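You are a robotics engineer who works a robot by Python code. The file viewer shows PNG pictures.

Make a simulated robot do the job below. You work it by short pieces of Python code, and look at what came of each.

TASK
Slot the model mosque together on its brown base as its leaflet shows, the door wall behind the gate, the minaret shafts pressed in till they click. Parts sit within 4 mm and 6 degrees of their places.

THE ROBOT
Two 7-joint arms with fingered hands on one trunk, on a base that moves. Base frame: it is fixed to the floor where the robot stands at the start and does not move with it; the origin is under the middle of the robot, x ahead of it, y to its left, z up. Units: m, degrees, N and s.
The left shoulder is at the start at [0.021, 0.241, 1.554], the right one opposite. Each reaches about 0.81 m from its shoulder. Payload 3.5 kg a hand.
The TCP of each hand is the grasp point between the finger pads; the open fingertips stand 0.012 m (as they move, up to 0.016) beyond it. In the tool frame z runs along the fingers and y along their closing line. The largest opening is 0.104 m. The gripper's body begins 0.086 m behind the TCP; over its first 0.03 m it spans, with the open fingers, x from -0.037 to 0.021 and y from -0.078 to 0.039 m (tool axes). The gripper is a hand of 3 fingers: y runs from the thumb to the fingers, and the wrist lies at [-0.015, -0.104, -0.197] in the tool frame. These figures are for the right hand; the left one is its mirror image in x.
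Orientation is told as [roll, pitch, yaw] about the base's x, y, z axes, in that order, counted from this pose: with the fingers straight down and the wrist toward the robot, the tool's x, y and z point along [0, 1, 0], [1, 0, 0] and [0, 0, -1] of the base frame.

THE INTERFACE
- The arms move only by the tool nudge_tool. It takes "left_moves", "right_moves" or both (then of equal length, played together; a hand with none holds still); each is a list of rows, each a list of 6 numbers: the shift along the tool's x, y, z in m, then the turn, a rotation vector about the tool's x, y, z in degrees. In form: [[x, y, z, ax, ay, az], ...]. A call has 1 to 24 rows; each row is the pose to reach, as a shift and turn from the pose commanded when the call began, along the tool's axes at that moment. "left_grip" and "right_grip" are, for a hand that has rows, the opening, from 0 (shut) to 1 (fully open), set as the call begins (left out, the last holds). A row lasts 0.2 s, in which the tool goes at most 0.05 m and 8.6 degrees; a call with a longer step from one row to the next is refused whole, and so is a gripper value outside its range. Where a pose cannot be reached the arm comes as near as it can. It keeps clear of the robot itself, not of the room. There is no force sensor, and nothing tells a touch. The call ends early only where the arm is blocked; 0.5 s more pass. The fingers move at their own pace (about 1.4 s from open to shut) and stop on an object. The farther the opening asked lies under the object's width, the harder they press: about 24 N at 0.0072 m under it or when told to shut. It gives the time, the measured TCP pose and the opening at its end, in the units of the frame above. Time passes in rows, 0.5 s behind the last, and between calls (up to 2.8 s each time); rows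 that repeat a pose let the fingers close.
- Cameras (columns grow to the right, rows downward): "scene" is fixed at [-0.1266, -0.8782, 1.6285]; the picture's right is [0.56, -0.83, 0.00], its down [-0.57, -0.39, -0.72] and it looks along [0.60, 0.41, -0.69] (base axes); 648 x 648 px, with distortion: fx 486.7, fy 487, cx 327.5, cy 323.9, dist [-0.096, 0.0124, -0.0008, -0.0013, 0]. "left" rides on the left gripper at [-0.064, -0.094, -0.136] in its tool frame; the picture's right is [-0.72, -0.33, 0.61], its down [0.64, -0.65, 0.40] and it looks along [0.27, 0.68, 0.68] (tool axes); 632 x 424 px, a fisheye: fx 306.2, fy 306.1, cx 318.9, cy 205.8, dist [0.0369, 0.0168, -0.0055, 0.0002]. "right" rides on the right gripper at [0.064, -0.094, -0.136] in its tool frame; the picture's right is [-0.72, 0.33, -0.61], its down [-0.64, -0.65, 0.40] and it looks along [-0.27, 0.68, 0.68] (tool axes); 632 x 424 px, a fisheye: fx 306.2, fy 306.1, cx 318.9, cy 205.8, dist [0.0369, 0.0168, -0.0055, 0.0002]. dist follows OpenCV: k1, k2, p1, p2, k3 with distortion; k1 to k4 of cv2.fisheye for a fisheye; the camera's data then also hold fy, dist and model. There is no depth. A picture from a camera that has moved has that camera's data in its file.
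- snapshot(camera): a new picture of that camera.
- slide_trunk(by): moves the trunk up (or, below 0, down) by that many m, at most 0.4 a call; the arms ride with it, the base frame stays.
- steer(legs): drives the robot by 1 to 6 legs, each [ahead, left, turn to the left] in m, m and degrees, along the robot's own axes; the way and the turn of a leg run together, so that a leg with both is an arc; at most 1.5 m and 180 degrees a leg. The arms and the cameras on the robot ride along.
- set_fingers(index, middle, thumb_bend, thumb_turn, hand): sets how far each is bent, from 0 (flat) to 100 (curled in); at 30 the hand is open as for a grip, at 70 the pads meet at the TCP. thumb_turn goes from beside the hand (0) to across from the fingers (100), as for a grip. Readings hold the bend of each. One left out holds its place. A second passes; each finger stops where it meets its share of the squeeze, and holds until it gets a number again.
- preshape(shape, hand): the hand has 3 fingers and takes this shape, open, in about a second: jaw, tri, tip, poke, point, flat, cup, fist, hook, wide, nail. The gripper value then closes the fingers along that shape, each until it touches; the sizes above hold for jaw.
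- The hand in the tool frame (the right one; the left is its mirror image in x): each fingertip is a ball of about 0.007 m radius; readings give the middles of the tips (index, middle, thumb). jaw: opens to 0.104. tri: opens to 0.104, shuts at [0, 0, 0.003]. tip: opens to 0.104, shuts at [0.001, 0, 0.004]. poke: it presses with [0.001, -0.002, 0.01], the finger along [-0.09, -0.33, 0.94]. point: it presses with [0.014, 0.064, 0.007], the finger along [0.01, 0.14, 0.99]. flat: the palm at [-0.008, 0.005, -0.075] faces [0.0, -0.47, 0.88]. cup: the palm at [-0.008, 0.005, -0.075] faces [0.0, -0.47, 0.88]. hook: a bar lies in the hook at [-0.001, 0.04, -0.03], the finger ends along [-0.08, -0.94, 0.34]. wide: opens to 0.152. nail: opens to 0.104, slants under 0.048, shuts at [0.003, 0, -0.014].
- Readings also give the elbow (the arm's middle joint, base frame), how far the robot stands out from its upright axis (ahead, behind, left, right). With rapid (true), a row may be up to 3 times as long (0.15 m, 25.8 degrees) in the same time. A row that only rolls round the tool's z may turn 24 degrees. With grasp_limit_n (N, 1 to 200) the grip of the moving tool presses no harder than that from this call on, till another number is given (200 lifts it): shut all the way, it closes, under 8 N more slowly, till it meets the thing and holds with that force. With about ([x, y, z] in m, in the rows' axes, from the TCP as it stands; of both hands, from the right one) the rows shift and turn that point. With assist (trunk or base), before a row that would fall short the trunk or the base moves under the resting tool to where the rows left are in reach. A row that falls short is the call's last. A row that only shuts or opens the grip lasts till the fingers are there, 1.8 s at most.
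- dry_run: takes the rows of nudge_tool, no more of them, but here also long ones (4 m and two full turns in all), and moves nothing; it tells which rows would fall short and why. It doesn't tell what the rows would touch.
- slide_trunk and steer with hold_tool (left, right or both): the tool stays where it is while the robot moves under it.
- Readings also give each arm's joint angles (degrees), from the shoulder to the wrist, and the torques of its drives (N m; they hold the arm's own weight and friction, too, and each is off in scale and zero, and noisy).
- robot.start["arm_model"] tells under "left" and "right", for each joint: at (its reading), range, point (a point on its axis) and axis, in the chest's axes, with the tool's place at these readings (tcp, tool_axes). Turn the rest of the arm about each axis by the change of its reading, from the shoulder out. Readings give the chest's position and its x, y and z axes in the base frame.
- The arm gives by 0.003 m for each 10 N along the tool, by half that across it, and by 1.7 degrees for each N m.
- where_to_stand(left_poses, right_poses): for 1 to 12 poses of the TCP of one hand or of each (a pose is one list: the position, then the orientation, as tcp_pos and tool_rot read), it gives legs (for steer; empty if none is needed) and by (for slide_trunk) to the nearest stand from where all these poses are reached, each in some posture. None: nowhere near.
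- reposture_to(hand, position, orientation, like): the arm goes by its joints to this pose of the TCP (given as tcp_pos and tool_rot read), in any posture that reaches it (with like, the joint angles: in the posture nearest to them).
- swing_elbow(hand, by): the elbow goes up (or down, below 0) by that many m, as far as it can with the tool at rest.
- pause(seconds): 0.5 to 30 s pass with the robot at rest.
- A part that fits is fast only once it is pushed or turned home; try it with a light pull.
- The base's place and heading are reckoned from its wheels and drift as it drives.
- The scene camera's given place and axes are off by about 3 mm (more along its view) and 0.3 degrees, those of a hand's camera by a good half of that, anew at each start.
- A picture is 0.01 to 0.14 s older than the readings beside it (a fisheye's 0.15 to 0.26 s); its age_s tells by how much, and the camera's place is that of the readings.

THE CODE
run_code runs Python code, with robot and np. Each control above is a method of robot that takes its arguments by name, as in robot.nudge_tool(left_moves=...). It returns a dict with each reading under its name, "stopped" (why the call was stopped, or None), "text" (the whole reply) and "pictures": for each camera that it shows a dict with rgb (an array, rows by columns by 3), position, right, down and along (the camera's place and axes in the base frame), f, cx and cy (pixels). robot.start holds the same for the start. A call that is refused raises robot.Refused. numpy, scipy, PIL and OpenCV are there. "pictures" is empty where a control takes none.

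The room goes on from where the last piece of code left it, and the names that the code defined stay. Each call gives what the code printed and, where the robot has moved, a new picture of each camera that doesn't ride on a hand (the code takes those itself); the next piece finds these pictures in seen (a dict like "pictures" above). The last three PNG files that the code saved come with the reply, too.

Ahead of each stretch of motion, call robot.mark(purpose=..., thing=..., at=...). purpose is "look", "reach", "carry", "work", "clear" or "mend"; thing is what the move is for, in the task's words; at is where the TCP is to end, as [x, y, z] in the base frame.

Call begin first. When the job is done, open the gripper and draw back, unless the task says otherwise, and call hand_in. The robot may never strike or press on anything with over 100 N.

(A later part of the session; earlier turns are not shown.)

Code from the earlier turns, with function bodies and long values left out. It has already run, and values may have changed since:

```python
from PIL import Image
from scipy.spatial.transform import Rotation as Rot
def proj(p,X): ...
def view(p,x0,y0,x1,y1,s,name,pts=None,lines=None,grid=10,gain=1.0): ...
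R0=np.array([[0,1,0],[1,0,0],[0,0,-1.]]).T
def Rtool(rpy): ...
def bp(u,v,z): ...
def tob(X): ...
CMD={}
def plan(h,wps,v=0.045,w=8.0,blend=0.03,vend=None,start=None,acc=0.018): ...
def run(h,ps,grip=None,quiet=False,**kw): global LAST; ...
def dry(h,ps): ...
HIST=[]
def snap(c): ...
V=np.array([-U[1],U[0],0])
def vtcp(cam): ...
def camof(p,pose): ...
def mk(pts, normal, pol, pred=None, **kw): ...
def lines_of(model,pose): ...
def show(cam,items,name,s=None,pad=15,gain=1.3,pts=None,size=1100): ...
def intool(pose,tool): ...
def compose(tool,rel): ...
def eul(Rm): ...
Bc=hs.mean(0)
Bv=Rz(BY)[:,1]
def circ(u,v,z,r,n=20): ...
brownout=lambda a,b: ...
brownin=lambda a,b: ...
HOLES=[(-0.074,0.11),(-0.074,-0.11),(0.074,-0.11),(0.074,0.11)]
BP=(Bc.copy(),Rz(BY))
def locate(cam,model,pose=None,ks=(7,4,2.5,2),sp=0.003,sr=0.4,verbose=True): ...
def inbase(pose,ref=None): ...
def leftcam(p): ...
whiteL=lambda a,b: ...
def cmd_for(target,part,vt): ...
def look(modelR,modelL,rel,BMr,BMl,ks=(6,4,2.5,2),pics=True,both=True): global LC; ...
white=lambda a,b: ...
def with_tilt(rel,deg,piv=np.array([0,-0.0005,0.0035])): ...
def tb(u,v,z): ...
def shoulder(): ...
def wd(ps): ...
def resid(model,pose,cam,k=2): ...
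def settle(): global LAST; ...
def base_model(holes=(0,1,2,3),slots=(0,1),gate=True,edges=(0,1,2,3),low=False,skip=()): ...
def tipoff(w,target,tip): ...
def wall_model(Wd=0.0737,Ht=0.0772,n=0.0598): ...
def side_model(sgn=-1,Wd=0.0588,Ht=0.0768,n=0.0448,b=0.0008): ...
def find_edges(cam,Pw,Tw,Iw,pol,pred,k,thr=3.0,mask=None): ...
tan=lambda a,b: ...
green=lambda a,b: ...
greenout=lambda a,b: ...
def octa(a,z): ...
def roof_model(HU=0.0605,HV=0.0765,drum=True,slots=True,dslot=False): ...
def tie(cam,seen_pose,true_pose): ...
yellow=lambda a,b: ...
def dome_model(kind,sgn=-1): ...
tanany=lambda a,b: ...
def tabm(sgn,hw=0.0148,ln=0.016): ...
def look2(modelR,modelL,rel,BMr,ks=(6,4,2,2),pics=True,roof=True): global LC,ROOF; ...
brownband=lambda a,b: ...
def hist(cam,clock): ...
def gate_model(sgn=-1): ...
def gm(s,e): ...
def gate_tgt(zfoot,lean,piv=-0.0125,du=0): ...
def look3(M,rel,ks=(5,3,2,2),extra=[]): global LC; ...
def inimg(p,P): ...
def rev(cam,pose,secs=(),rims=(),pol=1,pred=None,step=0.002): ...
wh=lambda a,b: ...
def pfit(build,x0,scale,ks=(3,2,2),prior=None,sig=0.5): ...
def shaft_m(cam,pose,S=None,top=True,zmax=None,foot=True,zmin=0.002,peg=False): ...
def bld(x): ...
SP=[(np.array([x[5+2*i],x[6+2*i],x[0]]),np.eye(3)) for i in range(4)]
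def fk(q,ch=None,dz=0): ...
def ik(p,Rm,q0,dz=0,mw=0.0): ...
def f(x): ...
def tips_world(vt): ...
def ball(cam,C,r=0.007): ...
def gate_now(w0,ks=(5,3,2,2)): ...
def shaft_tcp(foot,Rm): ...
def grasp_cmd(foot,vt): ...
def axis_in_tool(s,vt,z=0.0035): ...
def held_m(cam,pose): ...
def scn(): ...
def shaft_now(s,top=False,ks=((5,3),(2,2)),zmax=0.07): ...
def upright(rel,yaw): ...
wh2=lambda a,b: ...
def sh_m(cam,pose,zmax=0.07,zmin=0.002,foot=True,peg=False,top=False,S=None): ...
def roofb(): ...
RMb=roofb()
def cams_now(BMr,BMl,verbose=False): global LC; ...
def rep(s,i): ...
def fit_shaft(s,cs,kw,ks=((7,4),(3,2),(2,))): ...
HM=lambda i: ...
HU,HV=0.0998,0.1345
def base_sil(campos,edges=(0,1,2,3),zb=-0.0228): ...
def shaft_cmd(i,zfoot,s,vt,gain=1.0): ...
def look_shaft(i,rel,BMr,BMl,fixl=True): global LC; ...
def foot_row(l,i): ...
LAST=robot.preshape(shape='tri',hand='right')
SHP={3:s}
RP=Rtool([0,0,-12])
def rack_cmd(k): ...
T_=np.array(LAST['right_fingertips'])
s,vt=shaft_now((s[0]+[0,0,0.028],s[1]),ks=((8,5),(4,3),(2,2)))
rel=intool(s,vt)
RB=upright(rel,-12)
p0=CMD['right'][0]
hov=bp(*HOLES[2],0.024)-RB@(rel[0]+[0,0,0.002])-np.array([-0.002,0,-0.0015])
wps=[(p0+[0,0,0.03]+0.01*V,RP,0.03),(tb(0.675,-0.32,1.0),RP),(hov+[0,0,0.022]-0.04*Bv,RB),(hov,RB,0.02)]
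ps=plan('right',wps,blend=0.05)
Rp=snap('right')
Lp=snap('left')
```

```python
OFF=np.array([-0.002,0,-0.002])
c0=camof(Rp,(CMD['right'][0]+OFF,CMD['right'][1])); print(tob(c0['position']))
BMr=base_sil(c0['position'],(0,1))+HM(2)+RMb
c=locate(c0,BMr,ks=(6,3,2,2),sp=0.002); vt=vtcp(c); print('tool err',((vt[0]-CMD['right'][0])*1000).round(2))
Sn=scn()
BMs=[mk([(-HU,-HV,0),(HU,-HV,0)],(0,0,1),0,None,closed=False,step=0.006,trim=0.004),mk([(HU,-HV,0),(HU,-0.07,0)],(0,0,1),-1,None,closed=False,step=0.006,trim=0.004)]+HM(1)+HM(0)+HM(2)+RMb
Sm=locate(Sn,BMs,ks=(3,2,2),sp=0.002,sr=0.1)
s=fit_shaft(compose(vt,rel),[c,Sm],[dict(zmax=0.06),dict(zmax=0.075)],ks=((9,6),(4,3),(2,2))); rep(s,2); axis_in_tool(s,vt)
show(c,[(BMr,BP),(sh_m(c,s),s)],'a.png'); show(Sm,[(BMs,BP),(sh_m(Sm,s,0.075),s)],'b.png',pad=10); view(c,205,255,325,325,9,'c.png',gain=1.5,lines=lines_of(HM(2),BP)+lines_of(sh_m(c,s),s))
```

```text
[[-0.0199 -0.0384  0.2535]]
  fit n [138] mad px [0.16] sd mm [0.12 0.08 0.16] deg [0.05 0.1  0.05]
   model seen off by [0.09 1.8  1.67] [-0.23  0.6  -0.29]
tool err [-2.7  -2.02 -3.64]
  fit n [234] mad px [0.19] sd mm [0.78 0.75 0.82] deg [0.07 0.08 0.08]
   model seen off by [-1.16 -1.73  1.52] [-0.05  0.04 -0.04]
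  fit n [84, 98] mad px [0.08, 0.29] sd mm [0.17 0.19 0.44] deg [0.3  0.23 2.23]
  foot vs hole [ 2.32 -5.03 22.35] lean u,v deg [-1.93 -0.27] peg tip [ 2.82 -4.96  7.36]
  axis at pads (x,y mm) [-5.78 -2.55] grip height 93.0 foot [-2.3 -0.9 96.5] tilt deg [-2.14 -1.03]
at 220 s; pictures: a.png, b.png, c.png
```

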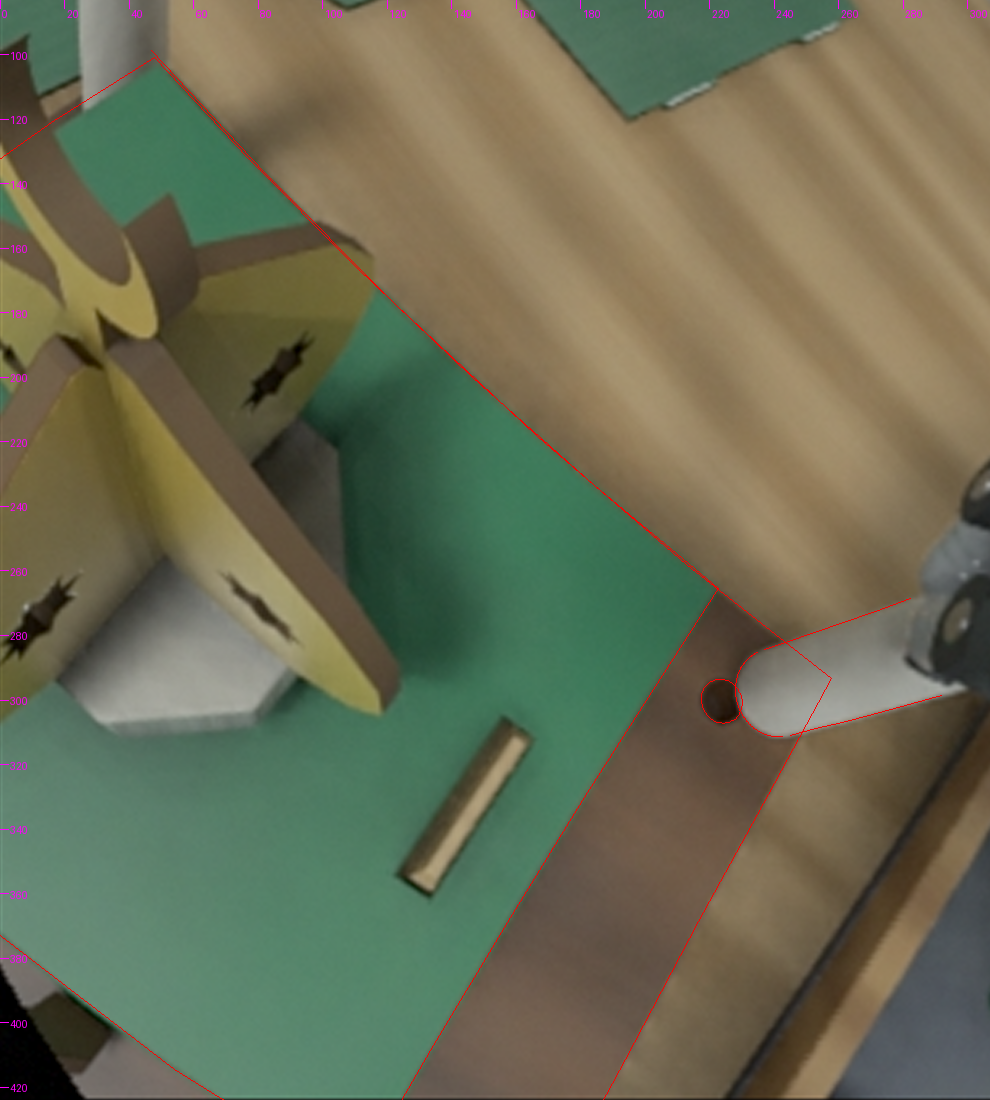

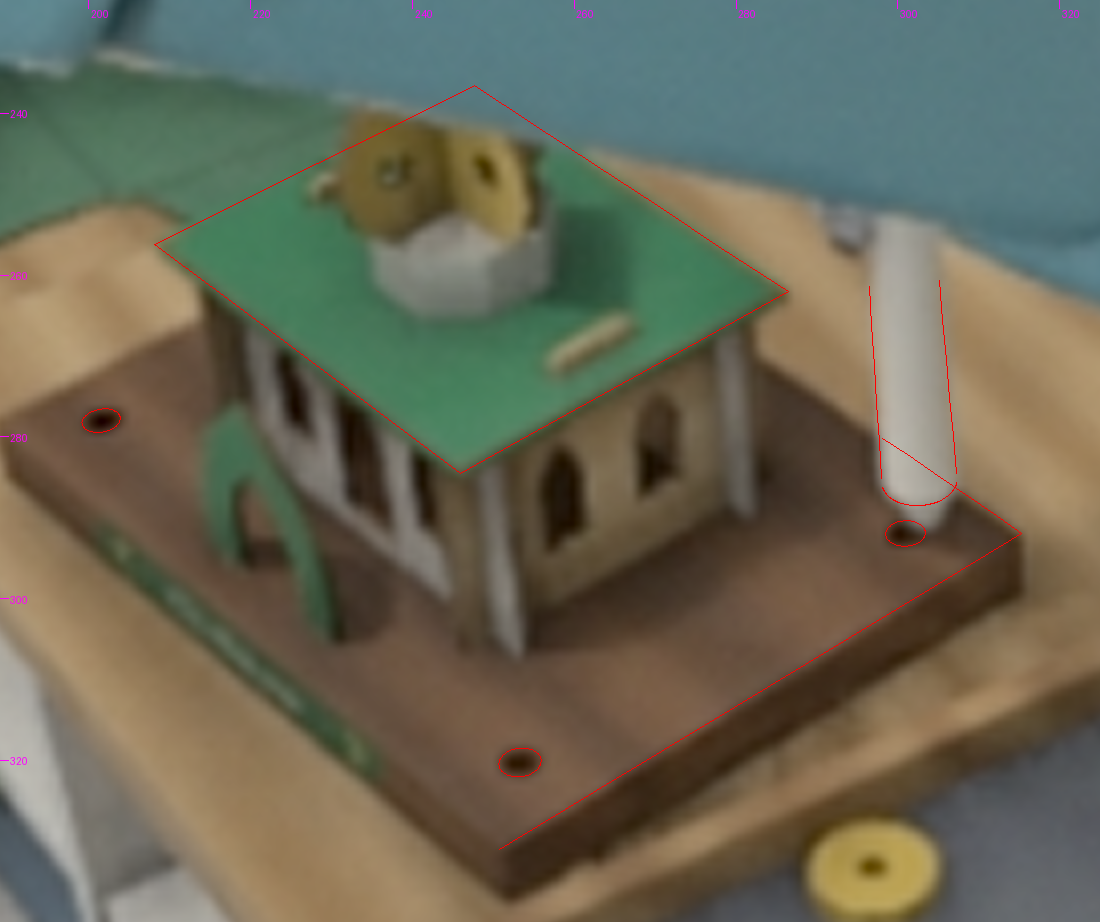

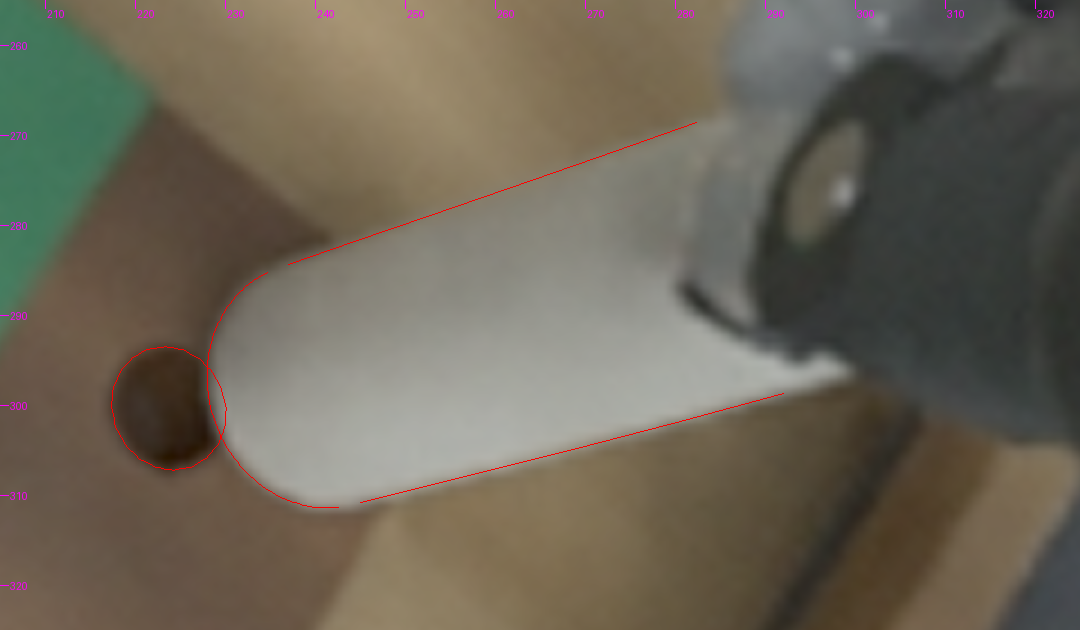

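```python
l=leftcam(Lp)
view(l,430,0,632,140,5,'a.png',gain=1.3,pts=[c['position'],c['position']-[0,0,0.025],bp(0,0,0.195)])
```

```text
at 220 s; pictures: a.png
```

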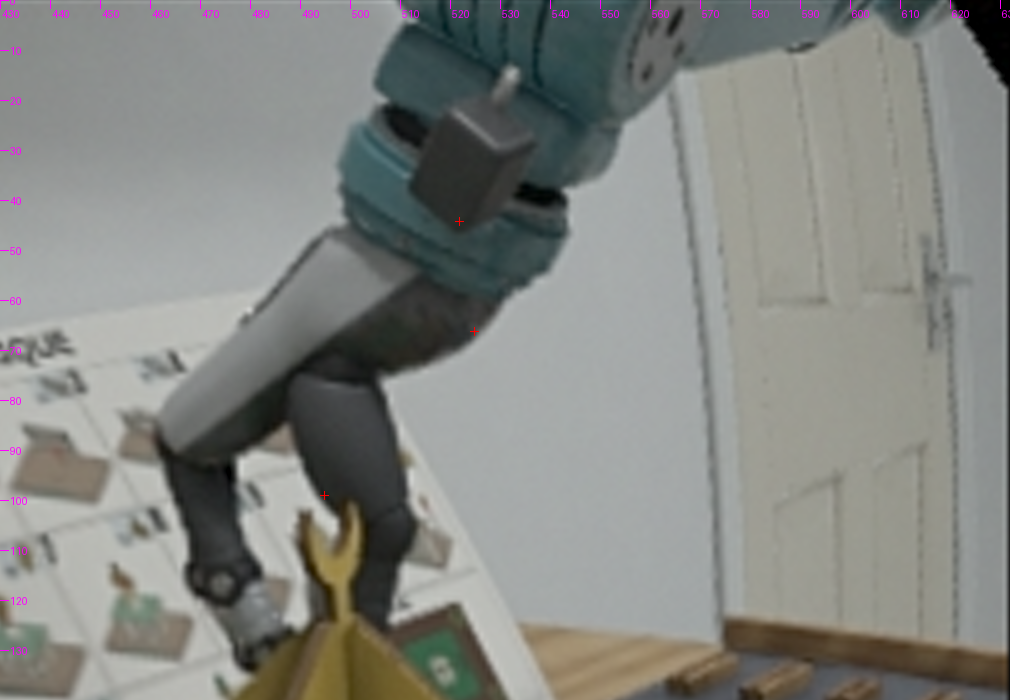

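```python
pa,Ra=shaft_cmd(2,0.0195,s,vt,gain=0.8); pb,Rb=shaft_cmd(2,0.011,s,vt,gain=0.8); d=0.0005*Bv
rel=intool(s,vt)
run('right',[(pa+d,Ra),((pa+pb)/2+d+[0,0,0.001],Ra),(pb+d,Rb)]); print(LAST['right_fingertips'])
def look_shaft2(i,rel,BMr,kz=0.06):
    Rp=snap('right'); Sq=dict(Sm); Sq['rgb']=snap('scene')['rgb']; Sq.pop('_f',None)
    c=locate(camof(Rp,(CMD['right'][0]+OFF,CMD['right'][1])),BMr,ks=(5,3,2,2),sp=0.002,verbose=False)
    vt=vtcp(c); print('tool err',((vt[0]-CMD['right'][0])*1000).round(2),np.degrees(Rot.from_matrix(vt[1]@CMD['right'][1].T).as_rotvec()).round(2),'tool z',round((vt[0][2]-Bc[2])*1000,2))
    s=fit_shaft(compose(vt,rel),[c,Sq],[dict(zmax=kz),dict(zmax=0.075)]); rep(s,i); axis_in_tool(s,vt)
    return c,Sq,vt,s
c,Sq,vt,s=look_shaft2(2,rel,BMr)
view(Sq,280,245,325,305,14,'b.png',gain=1.3,lines=lines_of(sh_m(Sq,s,0.075),s)); view(c,205,235,345,325,7,'c.png',gain=1.5,lines=lines_of(HM(2),BP)+lines_of(sh_m(c,s),s))
```

```text
t=221.4 right stop=None cmd=[ 0.6154 -0.2966  0.956 ] rpy=[ -2.4   1.2 -12. ] err(mm)=[-1.4 -0.7  1.7] rot err=[-0.2 -0.1  0.1] w=0.0043 q=[54.8, 34.6, -80.9, 97.3, 21.7, -80.8, 87.5] elbow=[0.4057, -0.5296, 1.2139]
[[0.0049, -0.0038, 0.0004], [-0.0088, 0.0132, 0.0043], [-0.0003, -0.0121, 0.0033]]
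tool err [-2.28 -1.51  0.77] [ 0.02 -0.59  0.33] tool z 111.7
  fit n [84, 100] mad px [0.15, 0.23] sd mm [0.15 0.16 0.38] deg [0.27 0.29 2.56]
  foot vs hole [-0.52  5.82 15.08] lean u,v deg [ 1.07 -3.18] peg tip [-0.8   6.65  0.11]
  axis at pads (x,y mm) [-6.16 -1.01] grip height 93.5 foot [ 2.8 -1.7 96.6] tilt deg [-5.5   0.42]
at 221 s; pictures: scene, b.png, c.png
```

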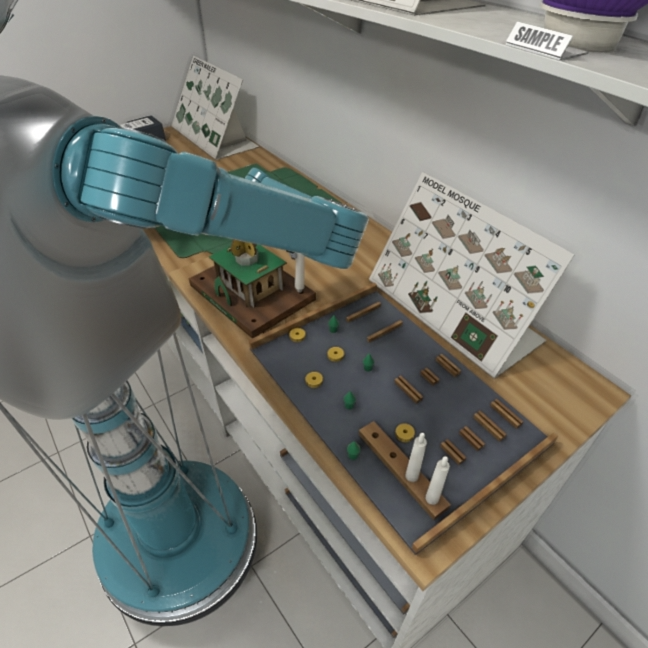

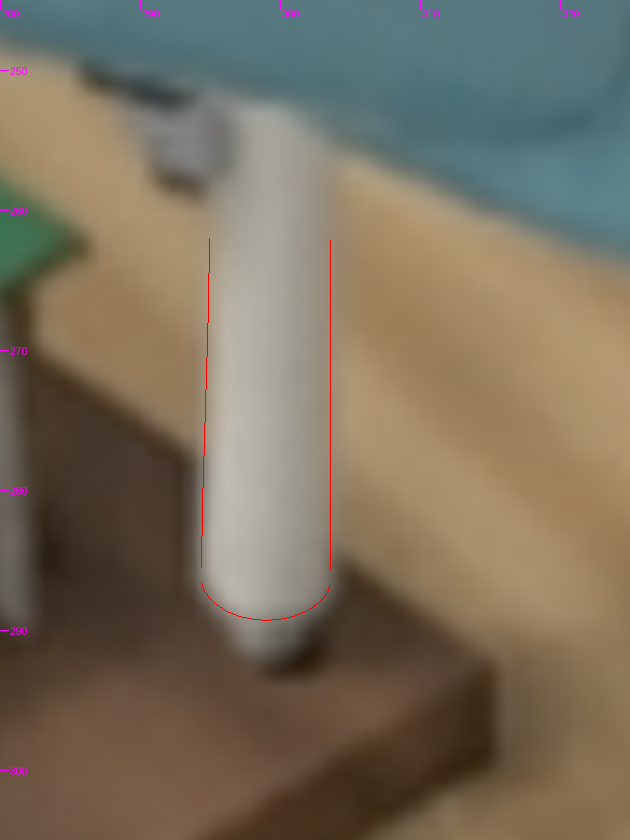

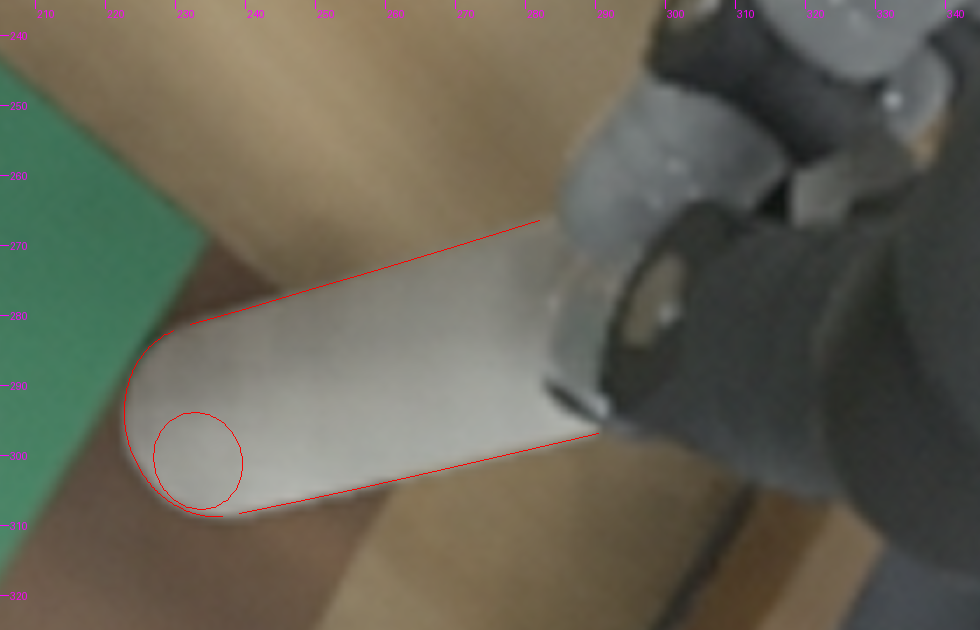

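```python
rel=intool(s,vt)
robot.mark(purpose='mend',thing='minaret shaft',at=list(CMD['right'][0]))
vt_free=(CMD['right'][0]+np.array([-0.0024,-0.0018,-0.0034]),vt[1]); s_free=compose(vt_free,rel)
pa,Ra=shaft_cmd(2,0.018,s_free,vt_free,gain=0.9); pc,Rc=CMD['right']; print(pa-pc)
run('right',[(pc+[0,0,0.0062],Rc),(pa,Ra)]); print(LAST['right_fingertips']); settle(); print(LAST['right_fingertips'])
c,Sq,vt,s=look_shaft2(2,rel,BMr)
view(Sq,280,245,325,305,14,'b.png',gain=1.3,lines=lines_of(sh_m(Sq,s,0.075),s)); view(c,205,235,345,325,7,'c.png',gain=1.5,lines=lines_of(HM(2),BP)+lines_of(sh_m(c,s),s))
```

```text
[-0.0012 -0.0004  0.0069]
t=222.4 right stop=None cmd=[ 0.6143 -0.2971  0.9629] rpy=[ -5.3   0.2 -12. ] err(mm)=[-1.4 -1.9 -1.2] rot err=[-0.  -0.1  0.1] w=0.0044 q=[55.5, 33.4, -81.6, 97.8, 20.9, -84.5, 87.0] elbow=[0.4071, -0.5279, 1.2156]
[[0.0059, -0.0041, 0.0015], [-0.0102, 0.0129, 0.004], [-0.0003, -0.0121, 0.0033]]
t=222.9 right stop=None cmd=[ 0.6143 -0.2971  0.9629] rpy=[ -5.3   0.2 -12. ] err(mm)=[-1.6 -1.7 -1.3] rot err=[-0.  -0.1  0.1] w=0.0044 q=[55.4, 33.4, -81.6, 97.8, 20.9, -84.5, 87.0] elbow=[0.4071, -0.5279, 1.2156]
[[0.0059, -0.0041, 0.0015], [-0.0102, 0.0129, 0.004], [-0.0003, -0.0121, 0.0033]]
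tool err [-2.1  -1.99 -2.73] [ 0.19 -0.73  0.27] tool z 115.14
  fit n [79, 95] mad px [0.11, 0.16] sd mm [0.15 0.17 0.38] deg [0.28 0.23 4.  ]
  foot vs hole [ 0.92 -1.25 19.38] lean u,v deg [-0.45  0.38] peg tip [ 1.04 -1.35  4.38]
  axis at pads (x,y mm) [-6.17 -1.33] grip height 92.8 foot [ 1.3 -1.3 96. ] tilt deg [-4.59 -0.01]
at 223 s; pictures: scene, b.png, c.png
```

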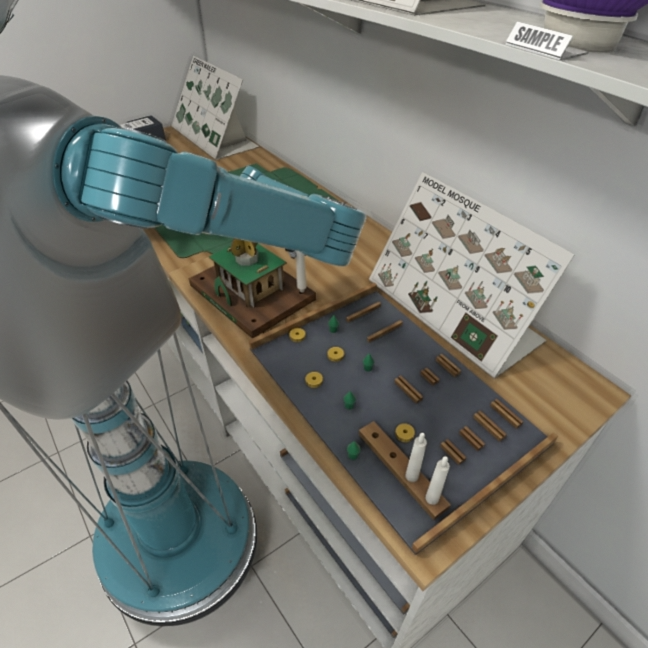

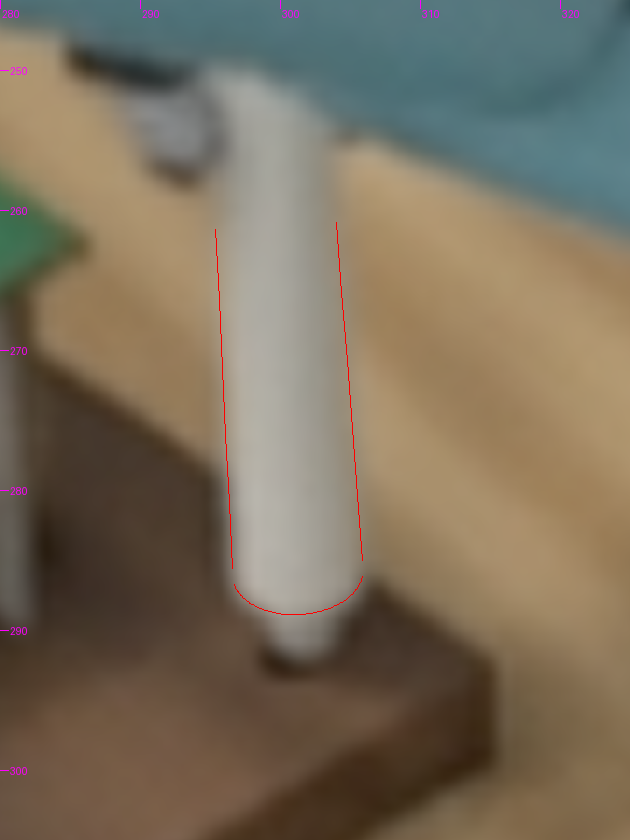

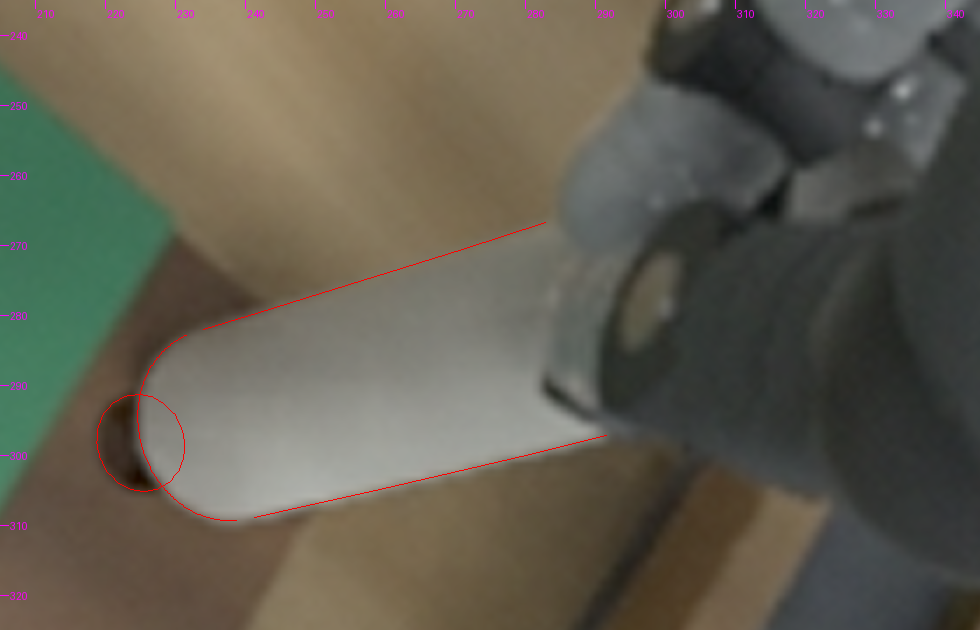

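```python
rel=intool(s,vt)
pa,Ra=shaft_cmd(2,0.0175,s,vt,gain=0.7); pb,Rb=shaft_cmd(2,0.0105,s,vt,gain=0.7)
robot.mark(purpose='carry',thing='minaret shaft',at=list(pb-[0,0,0.0105]))
run('right',[(pa,Ra),((pa+pb)/2+[0,0,0.0005],Ra),(pb,Rb)]); print(LAST['right_fingertips'])
c,Sq,vt,s=look_shaft2(2,rel,BMr)
view(Sq,280,245,325,305,14,'b.png',gain=1.3,lines=lines_of(sh_m(Sq,s,0.075),s))
```

```text
t=224.0 right stop=None cmd=[ 0.6141 -0.2962  0.9541] rpy=[ -5.1   0.6 -12. ] err(mm)=[-1.2 -0.2 -2.3] rot err=[ 0.1 -0.2  0.1] w=0.0044 q=[54.6, 33.1, -81.7, 96.4, 20.4, -83.0, 87.2] elbow=[0.404, -0.5269, 1.2096]
[[0.0059, -0.0041, 0.0015], [-0.0102, 0.0129, 0.004], [-0.0003, -0.0121, 0.0033]]
tool err [-2.28 -2.15 -3.33] [ 0.25 -0.72  0.32] tool z 105.69
  fit n [76, 100] mad px [0.09, 0.23] sd mm [0.14 0.17 0.38] deg [0.28 0.23 4.  ]
  foot vs hole [ 0.06 -0.4   9.52] lean u,v deg [-0.56  0.55] peg tip [ 0.2  -0.54 -5.48]
  axis at pads (x,y mm) [-5.66 -1.82] grip height 93.1 foot [ 1.  -1.1 96.4] tilt deg [-4.1  -0.45]
at 224 s; pictures: scene, b.png
```

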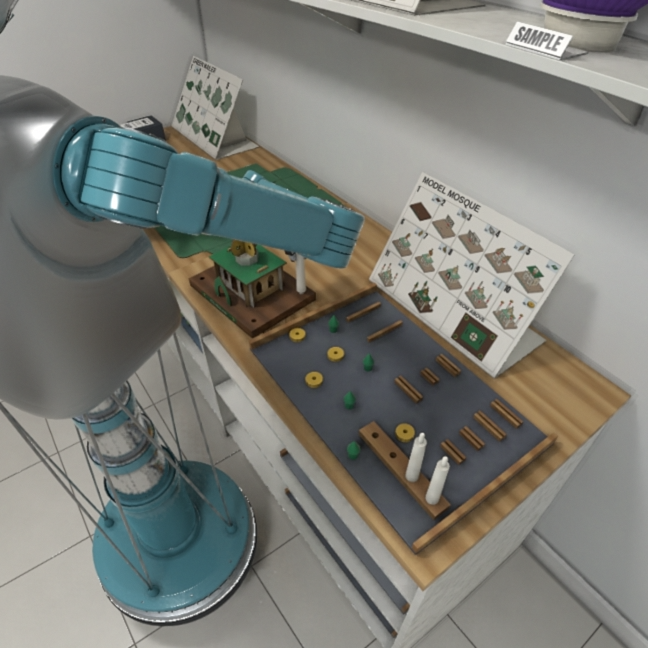

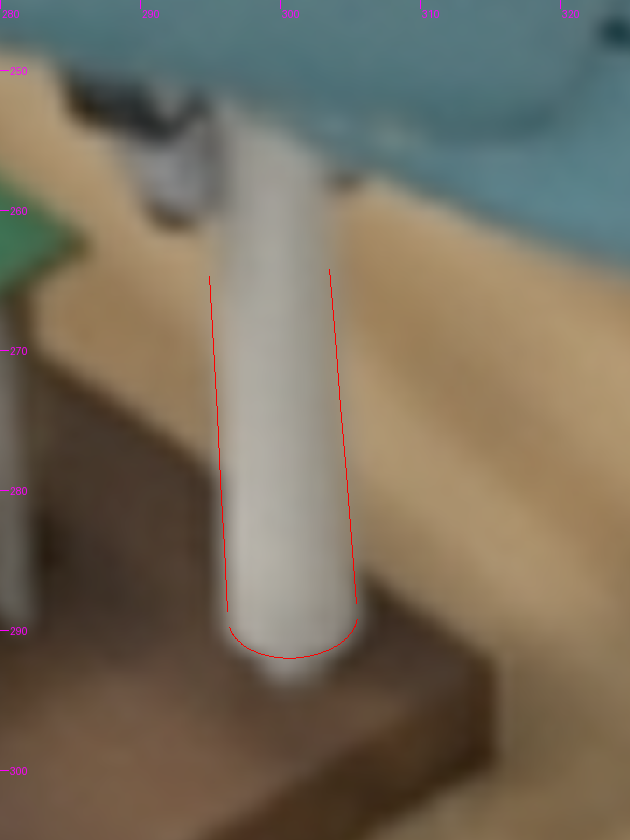

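```python
pc,Rc=CMD['right']; rel=intool(s,vt); e0=vt[0][2]-pc[2]
robot.mark(purpose='work',thing='minaret shaft',at=list(pc+[0,0,-0.0095]))
run('right',[(pc+[0,0,-z],Rc) for z in(0.004,0.008,0.011,0.0135,0.0152)]); settle(); print(LAST['right_fingertips'],LAST['right_joint torques'])
c,Sq,vt,s=look_shaft2(2,rel,BMr); print('push N',(vt[0][2]-CMD['right'][0][2]-e0)/0.0003)
view(Sq,280,245,325,305,14,'b.png',gain=1.3,lines=lines_of(sh_m(Sq,s,0.075),s))
```

```text
t=225.1 right stop=None cmd=[ 0.6141 -0.2962  0.9389] rpy=[ -5.1   0.6 -12. ] err(mm)=[-1.7 -0.6  3.9] rot err=[-0.  -0.3  0.1] w=0.0047 q=[54.6, 32.4, -83.4, 94.5, 20.0, -81.2, 88.4] elbow=[0.4032, -0.5239, 1.2081]
t=225.6 right stop=None cmd=[ 0.6141 -0.2962  0.9389] rpy=[ -5.1   0.6 -12. ] err(mm)=[-1.7 -0.6  3.9] rot err=[-0.  -0.3  0.1] w=0.0052 q=[54.6, 32.4, -83.3, 94.5, 20.0, -81.3, 88.4] elbow=[0.4032, -0.5239, 1.2081]
[[0.0053, -0.0045, 0.0006], [-0.0108, 0.0122, 0.0032], [-0.0009, -0.0126, 0.0026]] [8.4, 0.94, 3.28, 2.06, -0.14, 0.28, 0.0]
tool err [-1.8  -1.18  1.48] [ 0.34 -0.81  0.23] tool z 95.3
  fit n [64, 100] mad px [0.09, 0.14] sd mm [0.14 0.18 0.34] deg [0.31 0.24 4.  ]
  foot vs hole [-0.21  0.32  0.68] lean u,v deg [-0.44  0.3 ] peg tip [ -0.1    0.24 -14.32]
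  axis at pads (x,y mm) [-6.41 -2.14] grip height 91.6 foot [ 0.4 -1.7 94.9] tilt deg [-4.24 -0.27]
push N 16.043423300276345
at 226 s; pictures: scene, b.png
```

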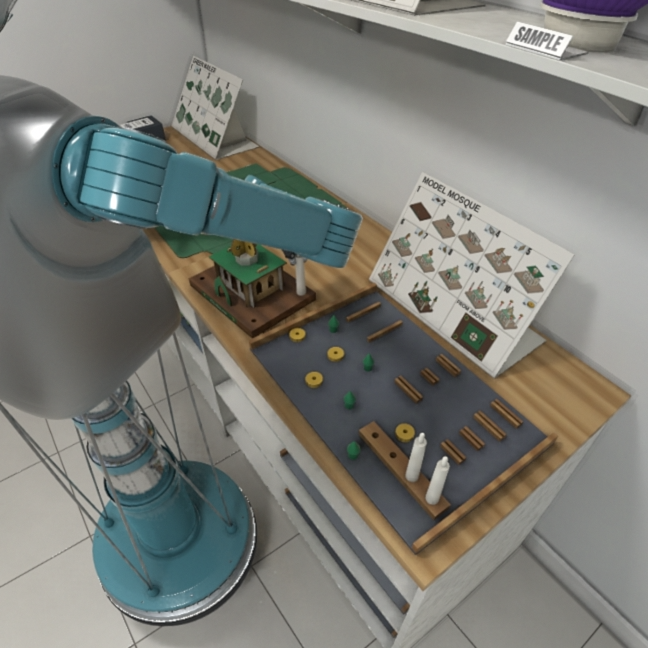

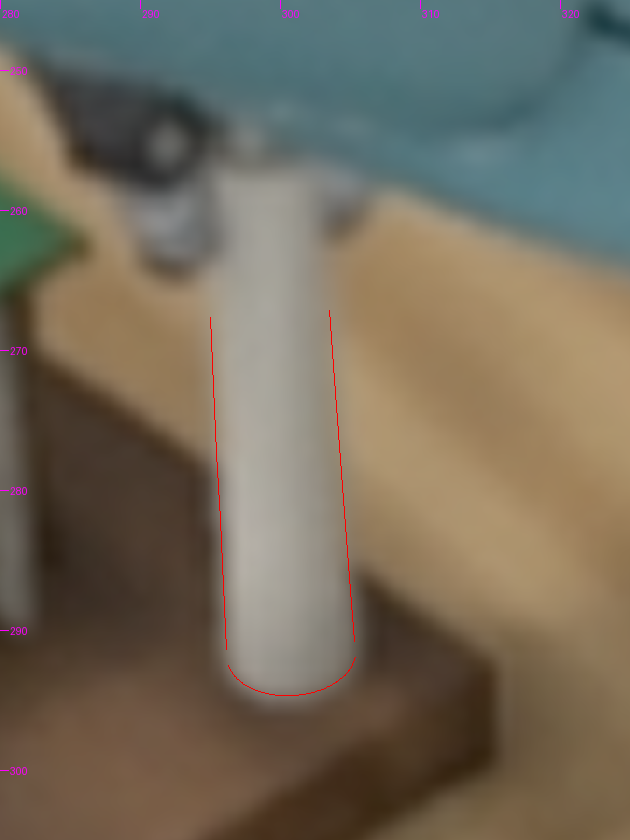

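```python
p1=CMD['right'][0]; rel=intool(s,vt)
run('right',[(p1+[0,0,z],Rc) for z in(0.004,0.0065,0.008)]); settle(); print(LAST['right_fingertips'],LAST['right_joint torques'])
c,Sq,vt,s=look_shaft2(2,rel,BMr); print('push N',(vt[0][2]-CMD['right'][0][2]-e0)/0.0003)
view(Sq,280,245,325,305,14,'b.png',gain=1.3,lines=lines_of(sh_m(Sq,s,0.075),s))
```

```text
t=226.4 right stop=None cmd=[ 0.6141 -0.2962  0.9469] rpy=[ -5.1   0.6 -12. ] err(mm)=[-1.9 -1.7 -4.1] rot err=[0.2 0.  0. ] w=0.0047 q=[54.6, 32.7, -83.1, 95.0, 20.3, -81.7, 88.2] elbow=[0.4044, -0.5212, 1.2081]
t=226.9 right stop=None cmd=[ 0.6141 -0.2962  0.9469] rpy=[ -5.1   0.6 -12. ] err(mm)=[-2.  -1.7 -3.2] rot err=[ 0.2 -0.1  0.1] w=0.0046 q=[54.7, 32.6, -83.1, 95.0, 20.2, -81.7, 88.2] elbow=[0.4025, -0.5215, 1.2098]
[[0.0053, -0.0045, 0.0006], [-0.0107, 0.013, 0.004], [-0.0009, -0.012, 0.0025]] [12.63, -0.34, 6.24, 4.97, -1.02, 0.45, 0.06]
tool err [-2.44 -2.11 -5.2 ] [ 0.42 -0.67  0.1 ] tool z 96.62
  fit n [69, 100] mad px [0.09, 0.2] sd mm [0.13 0.17 0.33] deg [0.31 0.23 4.  ]
  foot vs hole [-0.16  0.42  1.2 ] lean u,v deg [-0.7  -0.45] peg tip [  0.02   0.54 -13.79]
  axis at pads (x,y mm) [-6.48 -2.07] grip height 92.4 foot [ 1.5 -1.  95.6] tilt deg [-4.94 -0.69]
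push N -6.230701944401155
at 227 s; pictures: scene, b.png
```

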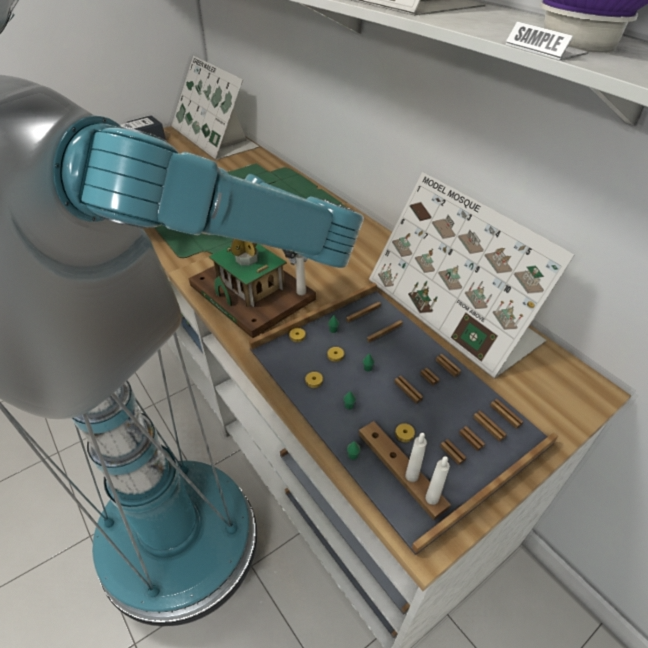

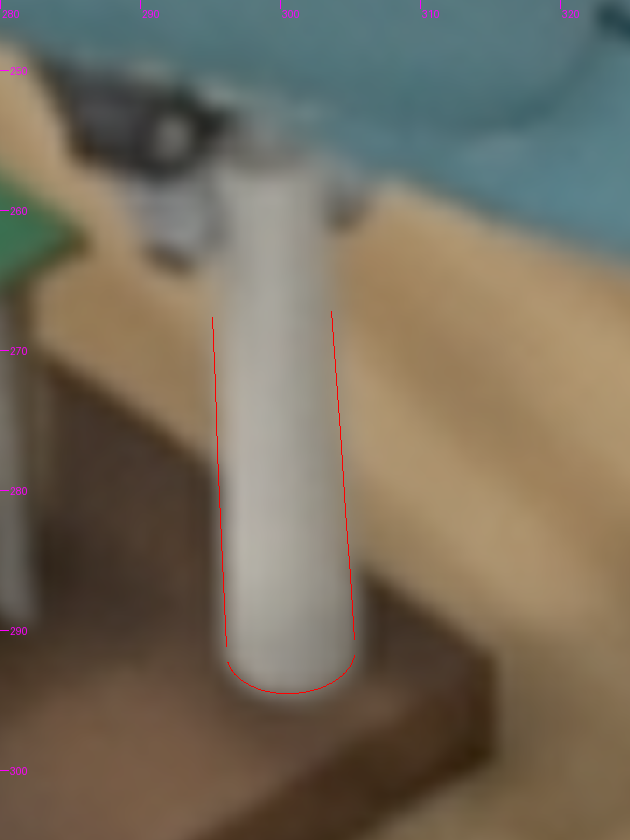

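```python
SHP[2]=s
pc,Rc=CMD['right']
g=SP[2][0]+(np.array([0.3306,-0.7113,0.9437])-SP[1][0])+RP@np.array([-0.0011,0,0]); print(g)
wps=[(pc+[0,0,0.058],Rc,0.03),(tb(0.655,-0.36,1.005),RP),(g+[0,0,0.058],RP),(g,RP,0.018)]
ps=plan('right',wps,blend=0.04); print(len(ps),wd(ps).min()); dry('right',ps)
robot.mark(purpose='clear',thing='minaret shaft',at=list(pc+[0,0,0.058]))
run('right',[CMD['right']],grip=0.36); print(LAST['right_fingertips'])
robot.mark(purpose='reach',thing='minaret shaft',at=list(g))
run('right',ps); settle()
s,vt=shaft_now(SP[2])
Rp=HIST[-2][1] if HIST[-2][0]=='right' else snap('right')
print('foot px',proj(Rp,s[0]))
```

```text
[ 0.3115 -0.7606  0.9437]
18 0.3
every row is in reach
right fingertips at the last pose, as now bent (base frame): [[0.308, -0.756, 0.944], [0.321, -0.775, 0.94], [0.299, -0.76, 0.941]]
t=228.5 right stop=None cmd=[ 0.6141 -0.2962  0.9469] rpy=[ -5.1   0.6 -12. ] err(mm)=[-2.   0.3 -0.9] rot err=[-0.  -0.3  0.2] w=0.0358 q=[54.8, 32.6, -83.1, 95.3, 20.3, -81.9, 88.1] elbow=[0.4025, -0.5215, 1.2098]
[[0.0087, 0.0251, 0.0043], [-0.0086, 0.026, 0.0039], [-0.0005, -0.0267, 0.003]]
t=232.6 right stop=None cmd=[ 0.3115 -0.7606  0.9437] rpy=[  0.   0. -12.] err(mm)=[-2.2 -1.7 -1. ] rot err=[-0.2 -0.1  0.2] w=0.0358 q=[85.6, 124.7, -138.3, 101.8, -29.1, -0.3, 109.3] elbow=[0.0493, -0.6924, 1.3657]
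t=233.1 right stop=None cmd=[ 0.3115 -0.7606  0.9437] rpy=[  0.   0. -12.] err(mm)=[-2.1 -1.6 -1.2] rot err=[-0.2 -0.1  0.2] w=0.0358 q=[85.6, 124.7, -138.3, 101.8, -29.1, -0.3, 109.3] elbow=[0.0493, -0.6924, 1.3657]
  fit n [94, 114] mad px [0.09, 0.11] sd mm [0.15 0.12 0.39] deg [0.15 0.22 2.15]
[ 0.3119 -0.7614  0.8466] [ 0.446   0.2245 -0.0893]
  axis at pads (x,y mm) [1.12 2.16] grip height 91.6 foot [ 2.   1.4 95.1] tilt deg [-0.55  0.48]
[[0.0087, 0.0251, 0.0043], [-0.0082, 0.0248, 0.0041], [-0.0005, -0.0267, 0.003]]
foot px [[238.4873 292.2603]]
at 233 s; pictures: scene, a.png, b.png
```

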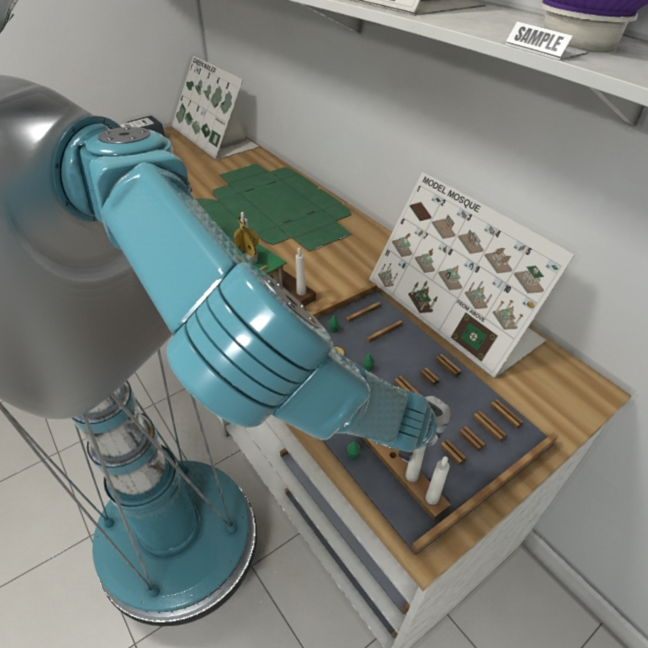

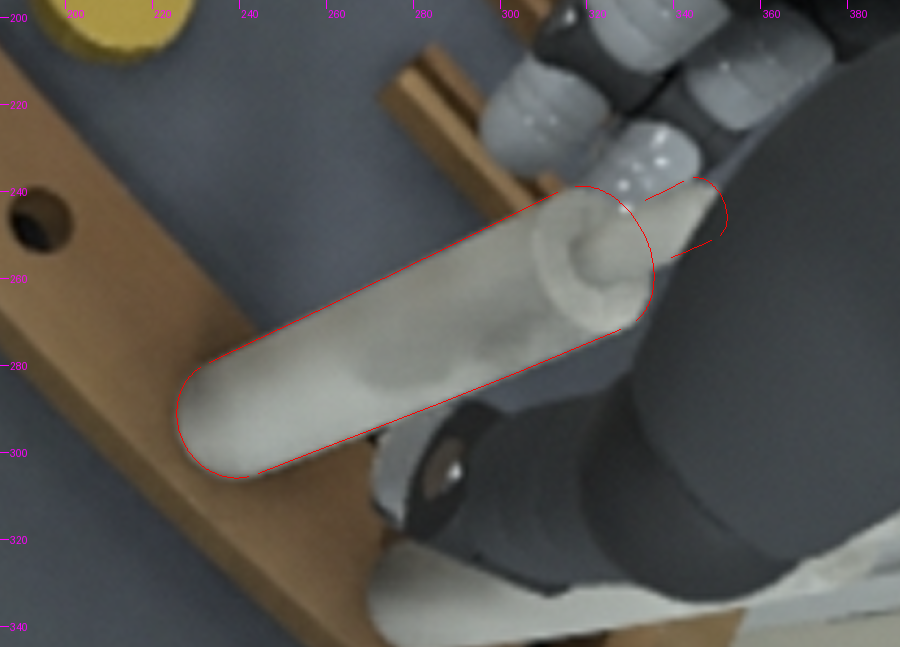

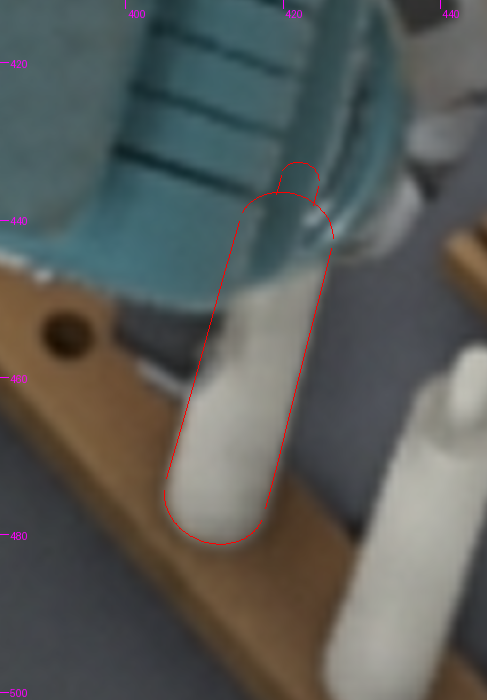

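```python
run('right',[CMD['right']],grip=0.125); print(LAST['right_fingertips'])
p0=CMD['right'][0]
robot.mark(purpose='carry',thing='minaret shaft',at=list(bp(*HOLES[0],0.0955)))
run('right',plan('right',[(p0+[0,0,0.028],RP,0.010)])); print(LAST['right_fingertips'])
s,vt=shaft_now((s[0]+[0,0,0.028],s[1]),ks=((8,5),(4,3),(2,2)))
rel=intool(s,vt); RB=upright(rel,0); print(eul(RB@R0.T))
p0=CMD['right'][0]; OFF=np.array([-0.002,0,-0.002]); hov=bp(*HOLES[0],0.024)-RB@(rel[0]+[0,0,0.0015])-OFF
wps=[(p0+[0,0,0.03]+0.012*V,RP,0.03),(tb(0.66,-0.33,1.0),RP),(tb(0.535,-0.14,0.997),RP),(bp(-0.124,-0.06,0.145),Rtool([0,0,-8])),(bp(-0.122,0.065,0.14),RB),(hov,RB,0.025)]
ps=plan('right',wps,blend=0.06); print(len(ps),wd(ps)); print(np.array([tob(p)[0] for p,_ in ps]).round(3).tolist()); dry('right',ps)
```

```text
t=234.8 right stop=None cmd=[ 0.3115 -0.7606  0.9437] rpy=[  0.   0. -12.] err(mm)=[-1.9 -1.6 -1.2] rot err=[-0.2 -0.2  0.2] w=0.0145 q=[85.7, 124.8, -138.3, 101.8, -29.1, -0.3, 109.3] elbow=[0.0493, -0.6924, 1.3657]
[[0.008, 0.0125, 0.0041], [-0.0088, 0.0143, 0.0033], [0.0011, -0.0127, 0.0026]]
t=235.8 right stop=None cmd=[ 0.3115 -0.7606  0.9717] rpy=[  0.   0. -12.] err(mm)=[-1.3 -2.9 -0.4] rot err=[-0.2 -0.1  0.1] w=0.0145 q=[76.9, 125.8, -130.4, 105.9, -27.0, -0.2, 110.2] elbow=[0.0477, -0.6921, 1.392]
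[[0.0083, 0.0138, 0.0029], [-0.0087, 0.0148, 0.0045], [0.0, -0.0122, 0.0029]]
  fit n [93, 107] mad px [0.1, 0.11] sd mm [0.15 0.11 0.39] deg [0.16 0.21 4.  ]
[ 0.312  -0.7602  0.8735] [ 1.2435 -0.6764 -1.4787]
  axis at pads (x,y mm) [0.93 1.22] grip height 93.4 foot [ 3.4  1.5 96.8] tilt deg [-1.49 -0.15]
[[0.0083, 0.0138, 0.0029], [-0.0087, 0.0148, 0.0045], [0.0, -0.0122, 0.0029]]
[-1.4949  0.151  -0.002 ]
21 [0.38 0.36 0.34 0.32 0.31 0.3  0.3  0.29 0.28 0.26 0.26 0.26 0.27 0.28 0.3  0.33 0.37 0.4  0.43 0.46 0.47]
[[-0.118, -0.614, 0.142], [-0.107, -0.59, 0.156], [-0.086, -0.552, 0.156], [-0.064, -0.514, 0.156], [-0.043, -0.476, 0.156], [-0.022, -0.437, 0.155], [-0.003, -0.398, 0.155], [0.001, -0.355, 0.155], [-0.012, -0.313, 0.154], [-0.03, -0.274, 0.153], [-0.048, -0.234, 0.153], [-0.066, -0.194, 0.152], [-0.084, -0.154, 0.151], [-0.101, -0.114, 0.149], [-0.116, -0.073, 0.146], [-0.123, -0.03, 0.144], [-0.123, 0.013, 0.142], [-0.119, 0.057, 0.139], [-0.101, 0.084, 0.133], [-0.083, 0.1, 0.128], [-0.073, 0.109, 0.124]]
every row is in reach
right fingertips at the last pose, as now bent (base frame): [[0.524, -0.051, 0.965], [0.526, -0.068, 0.964], [0.498, -0.059, 0.965]]
at 236 s; pictures: scene, a.png, b.png
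```

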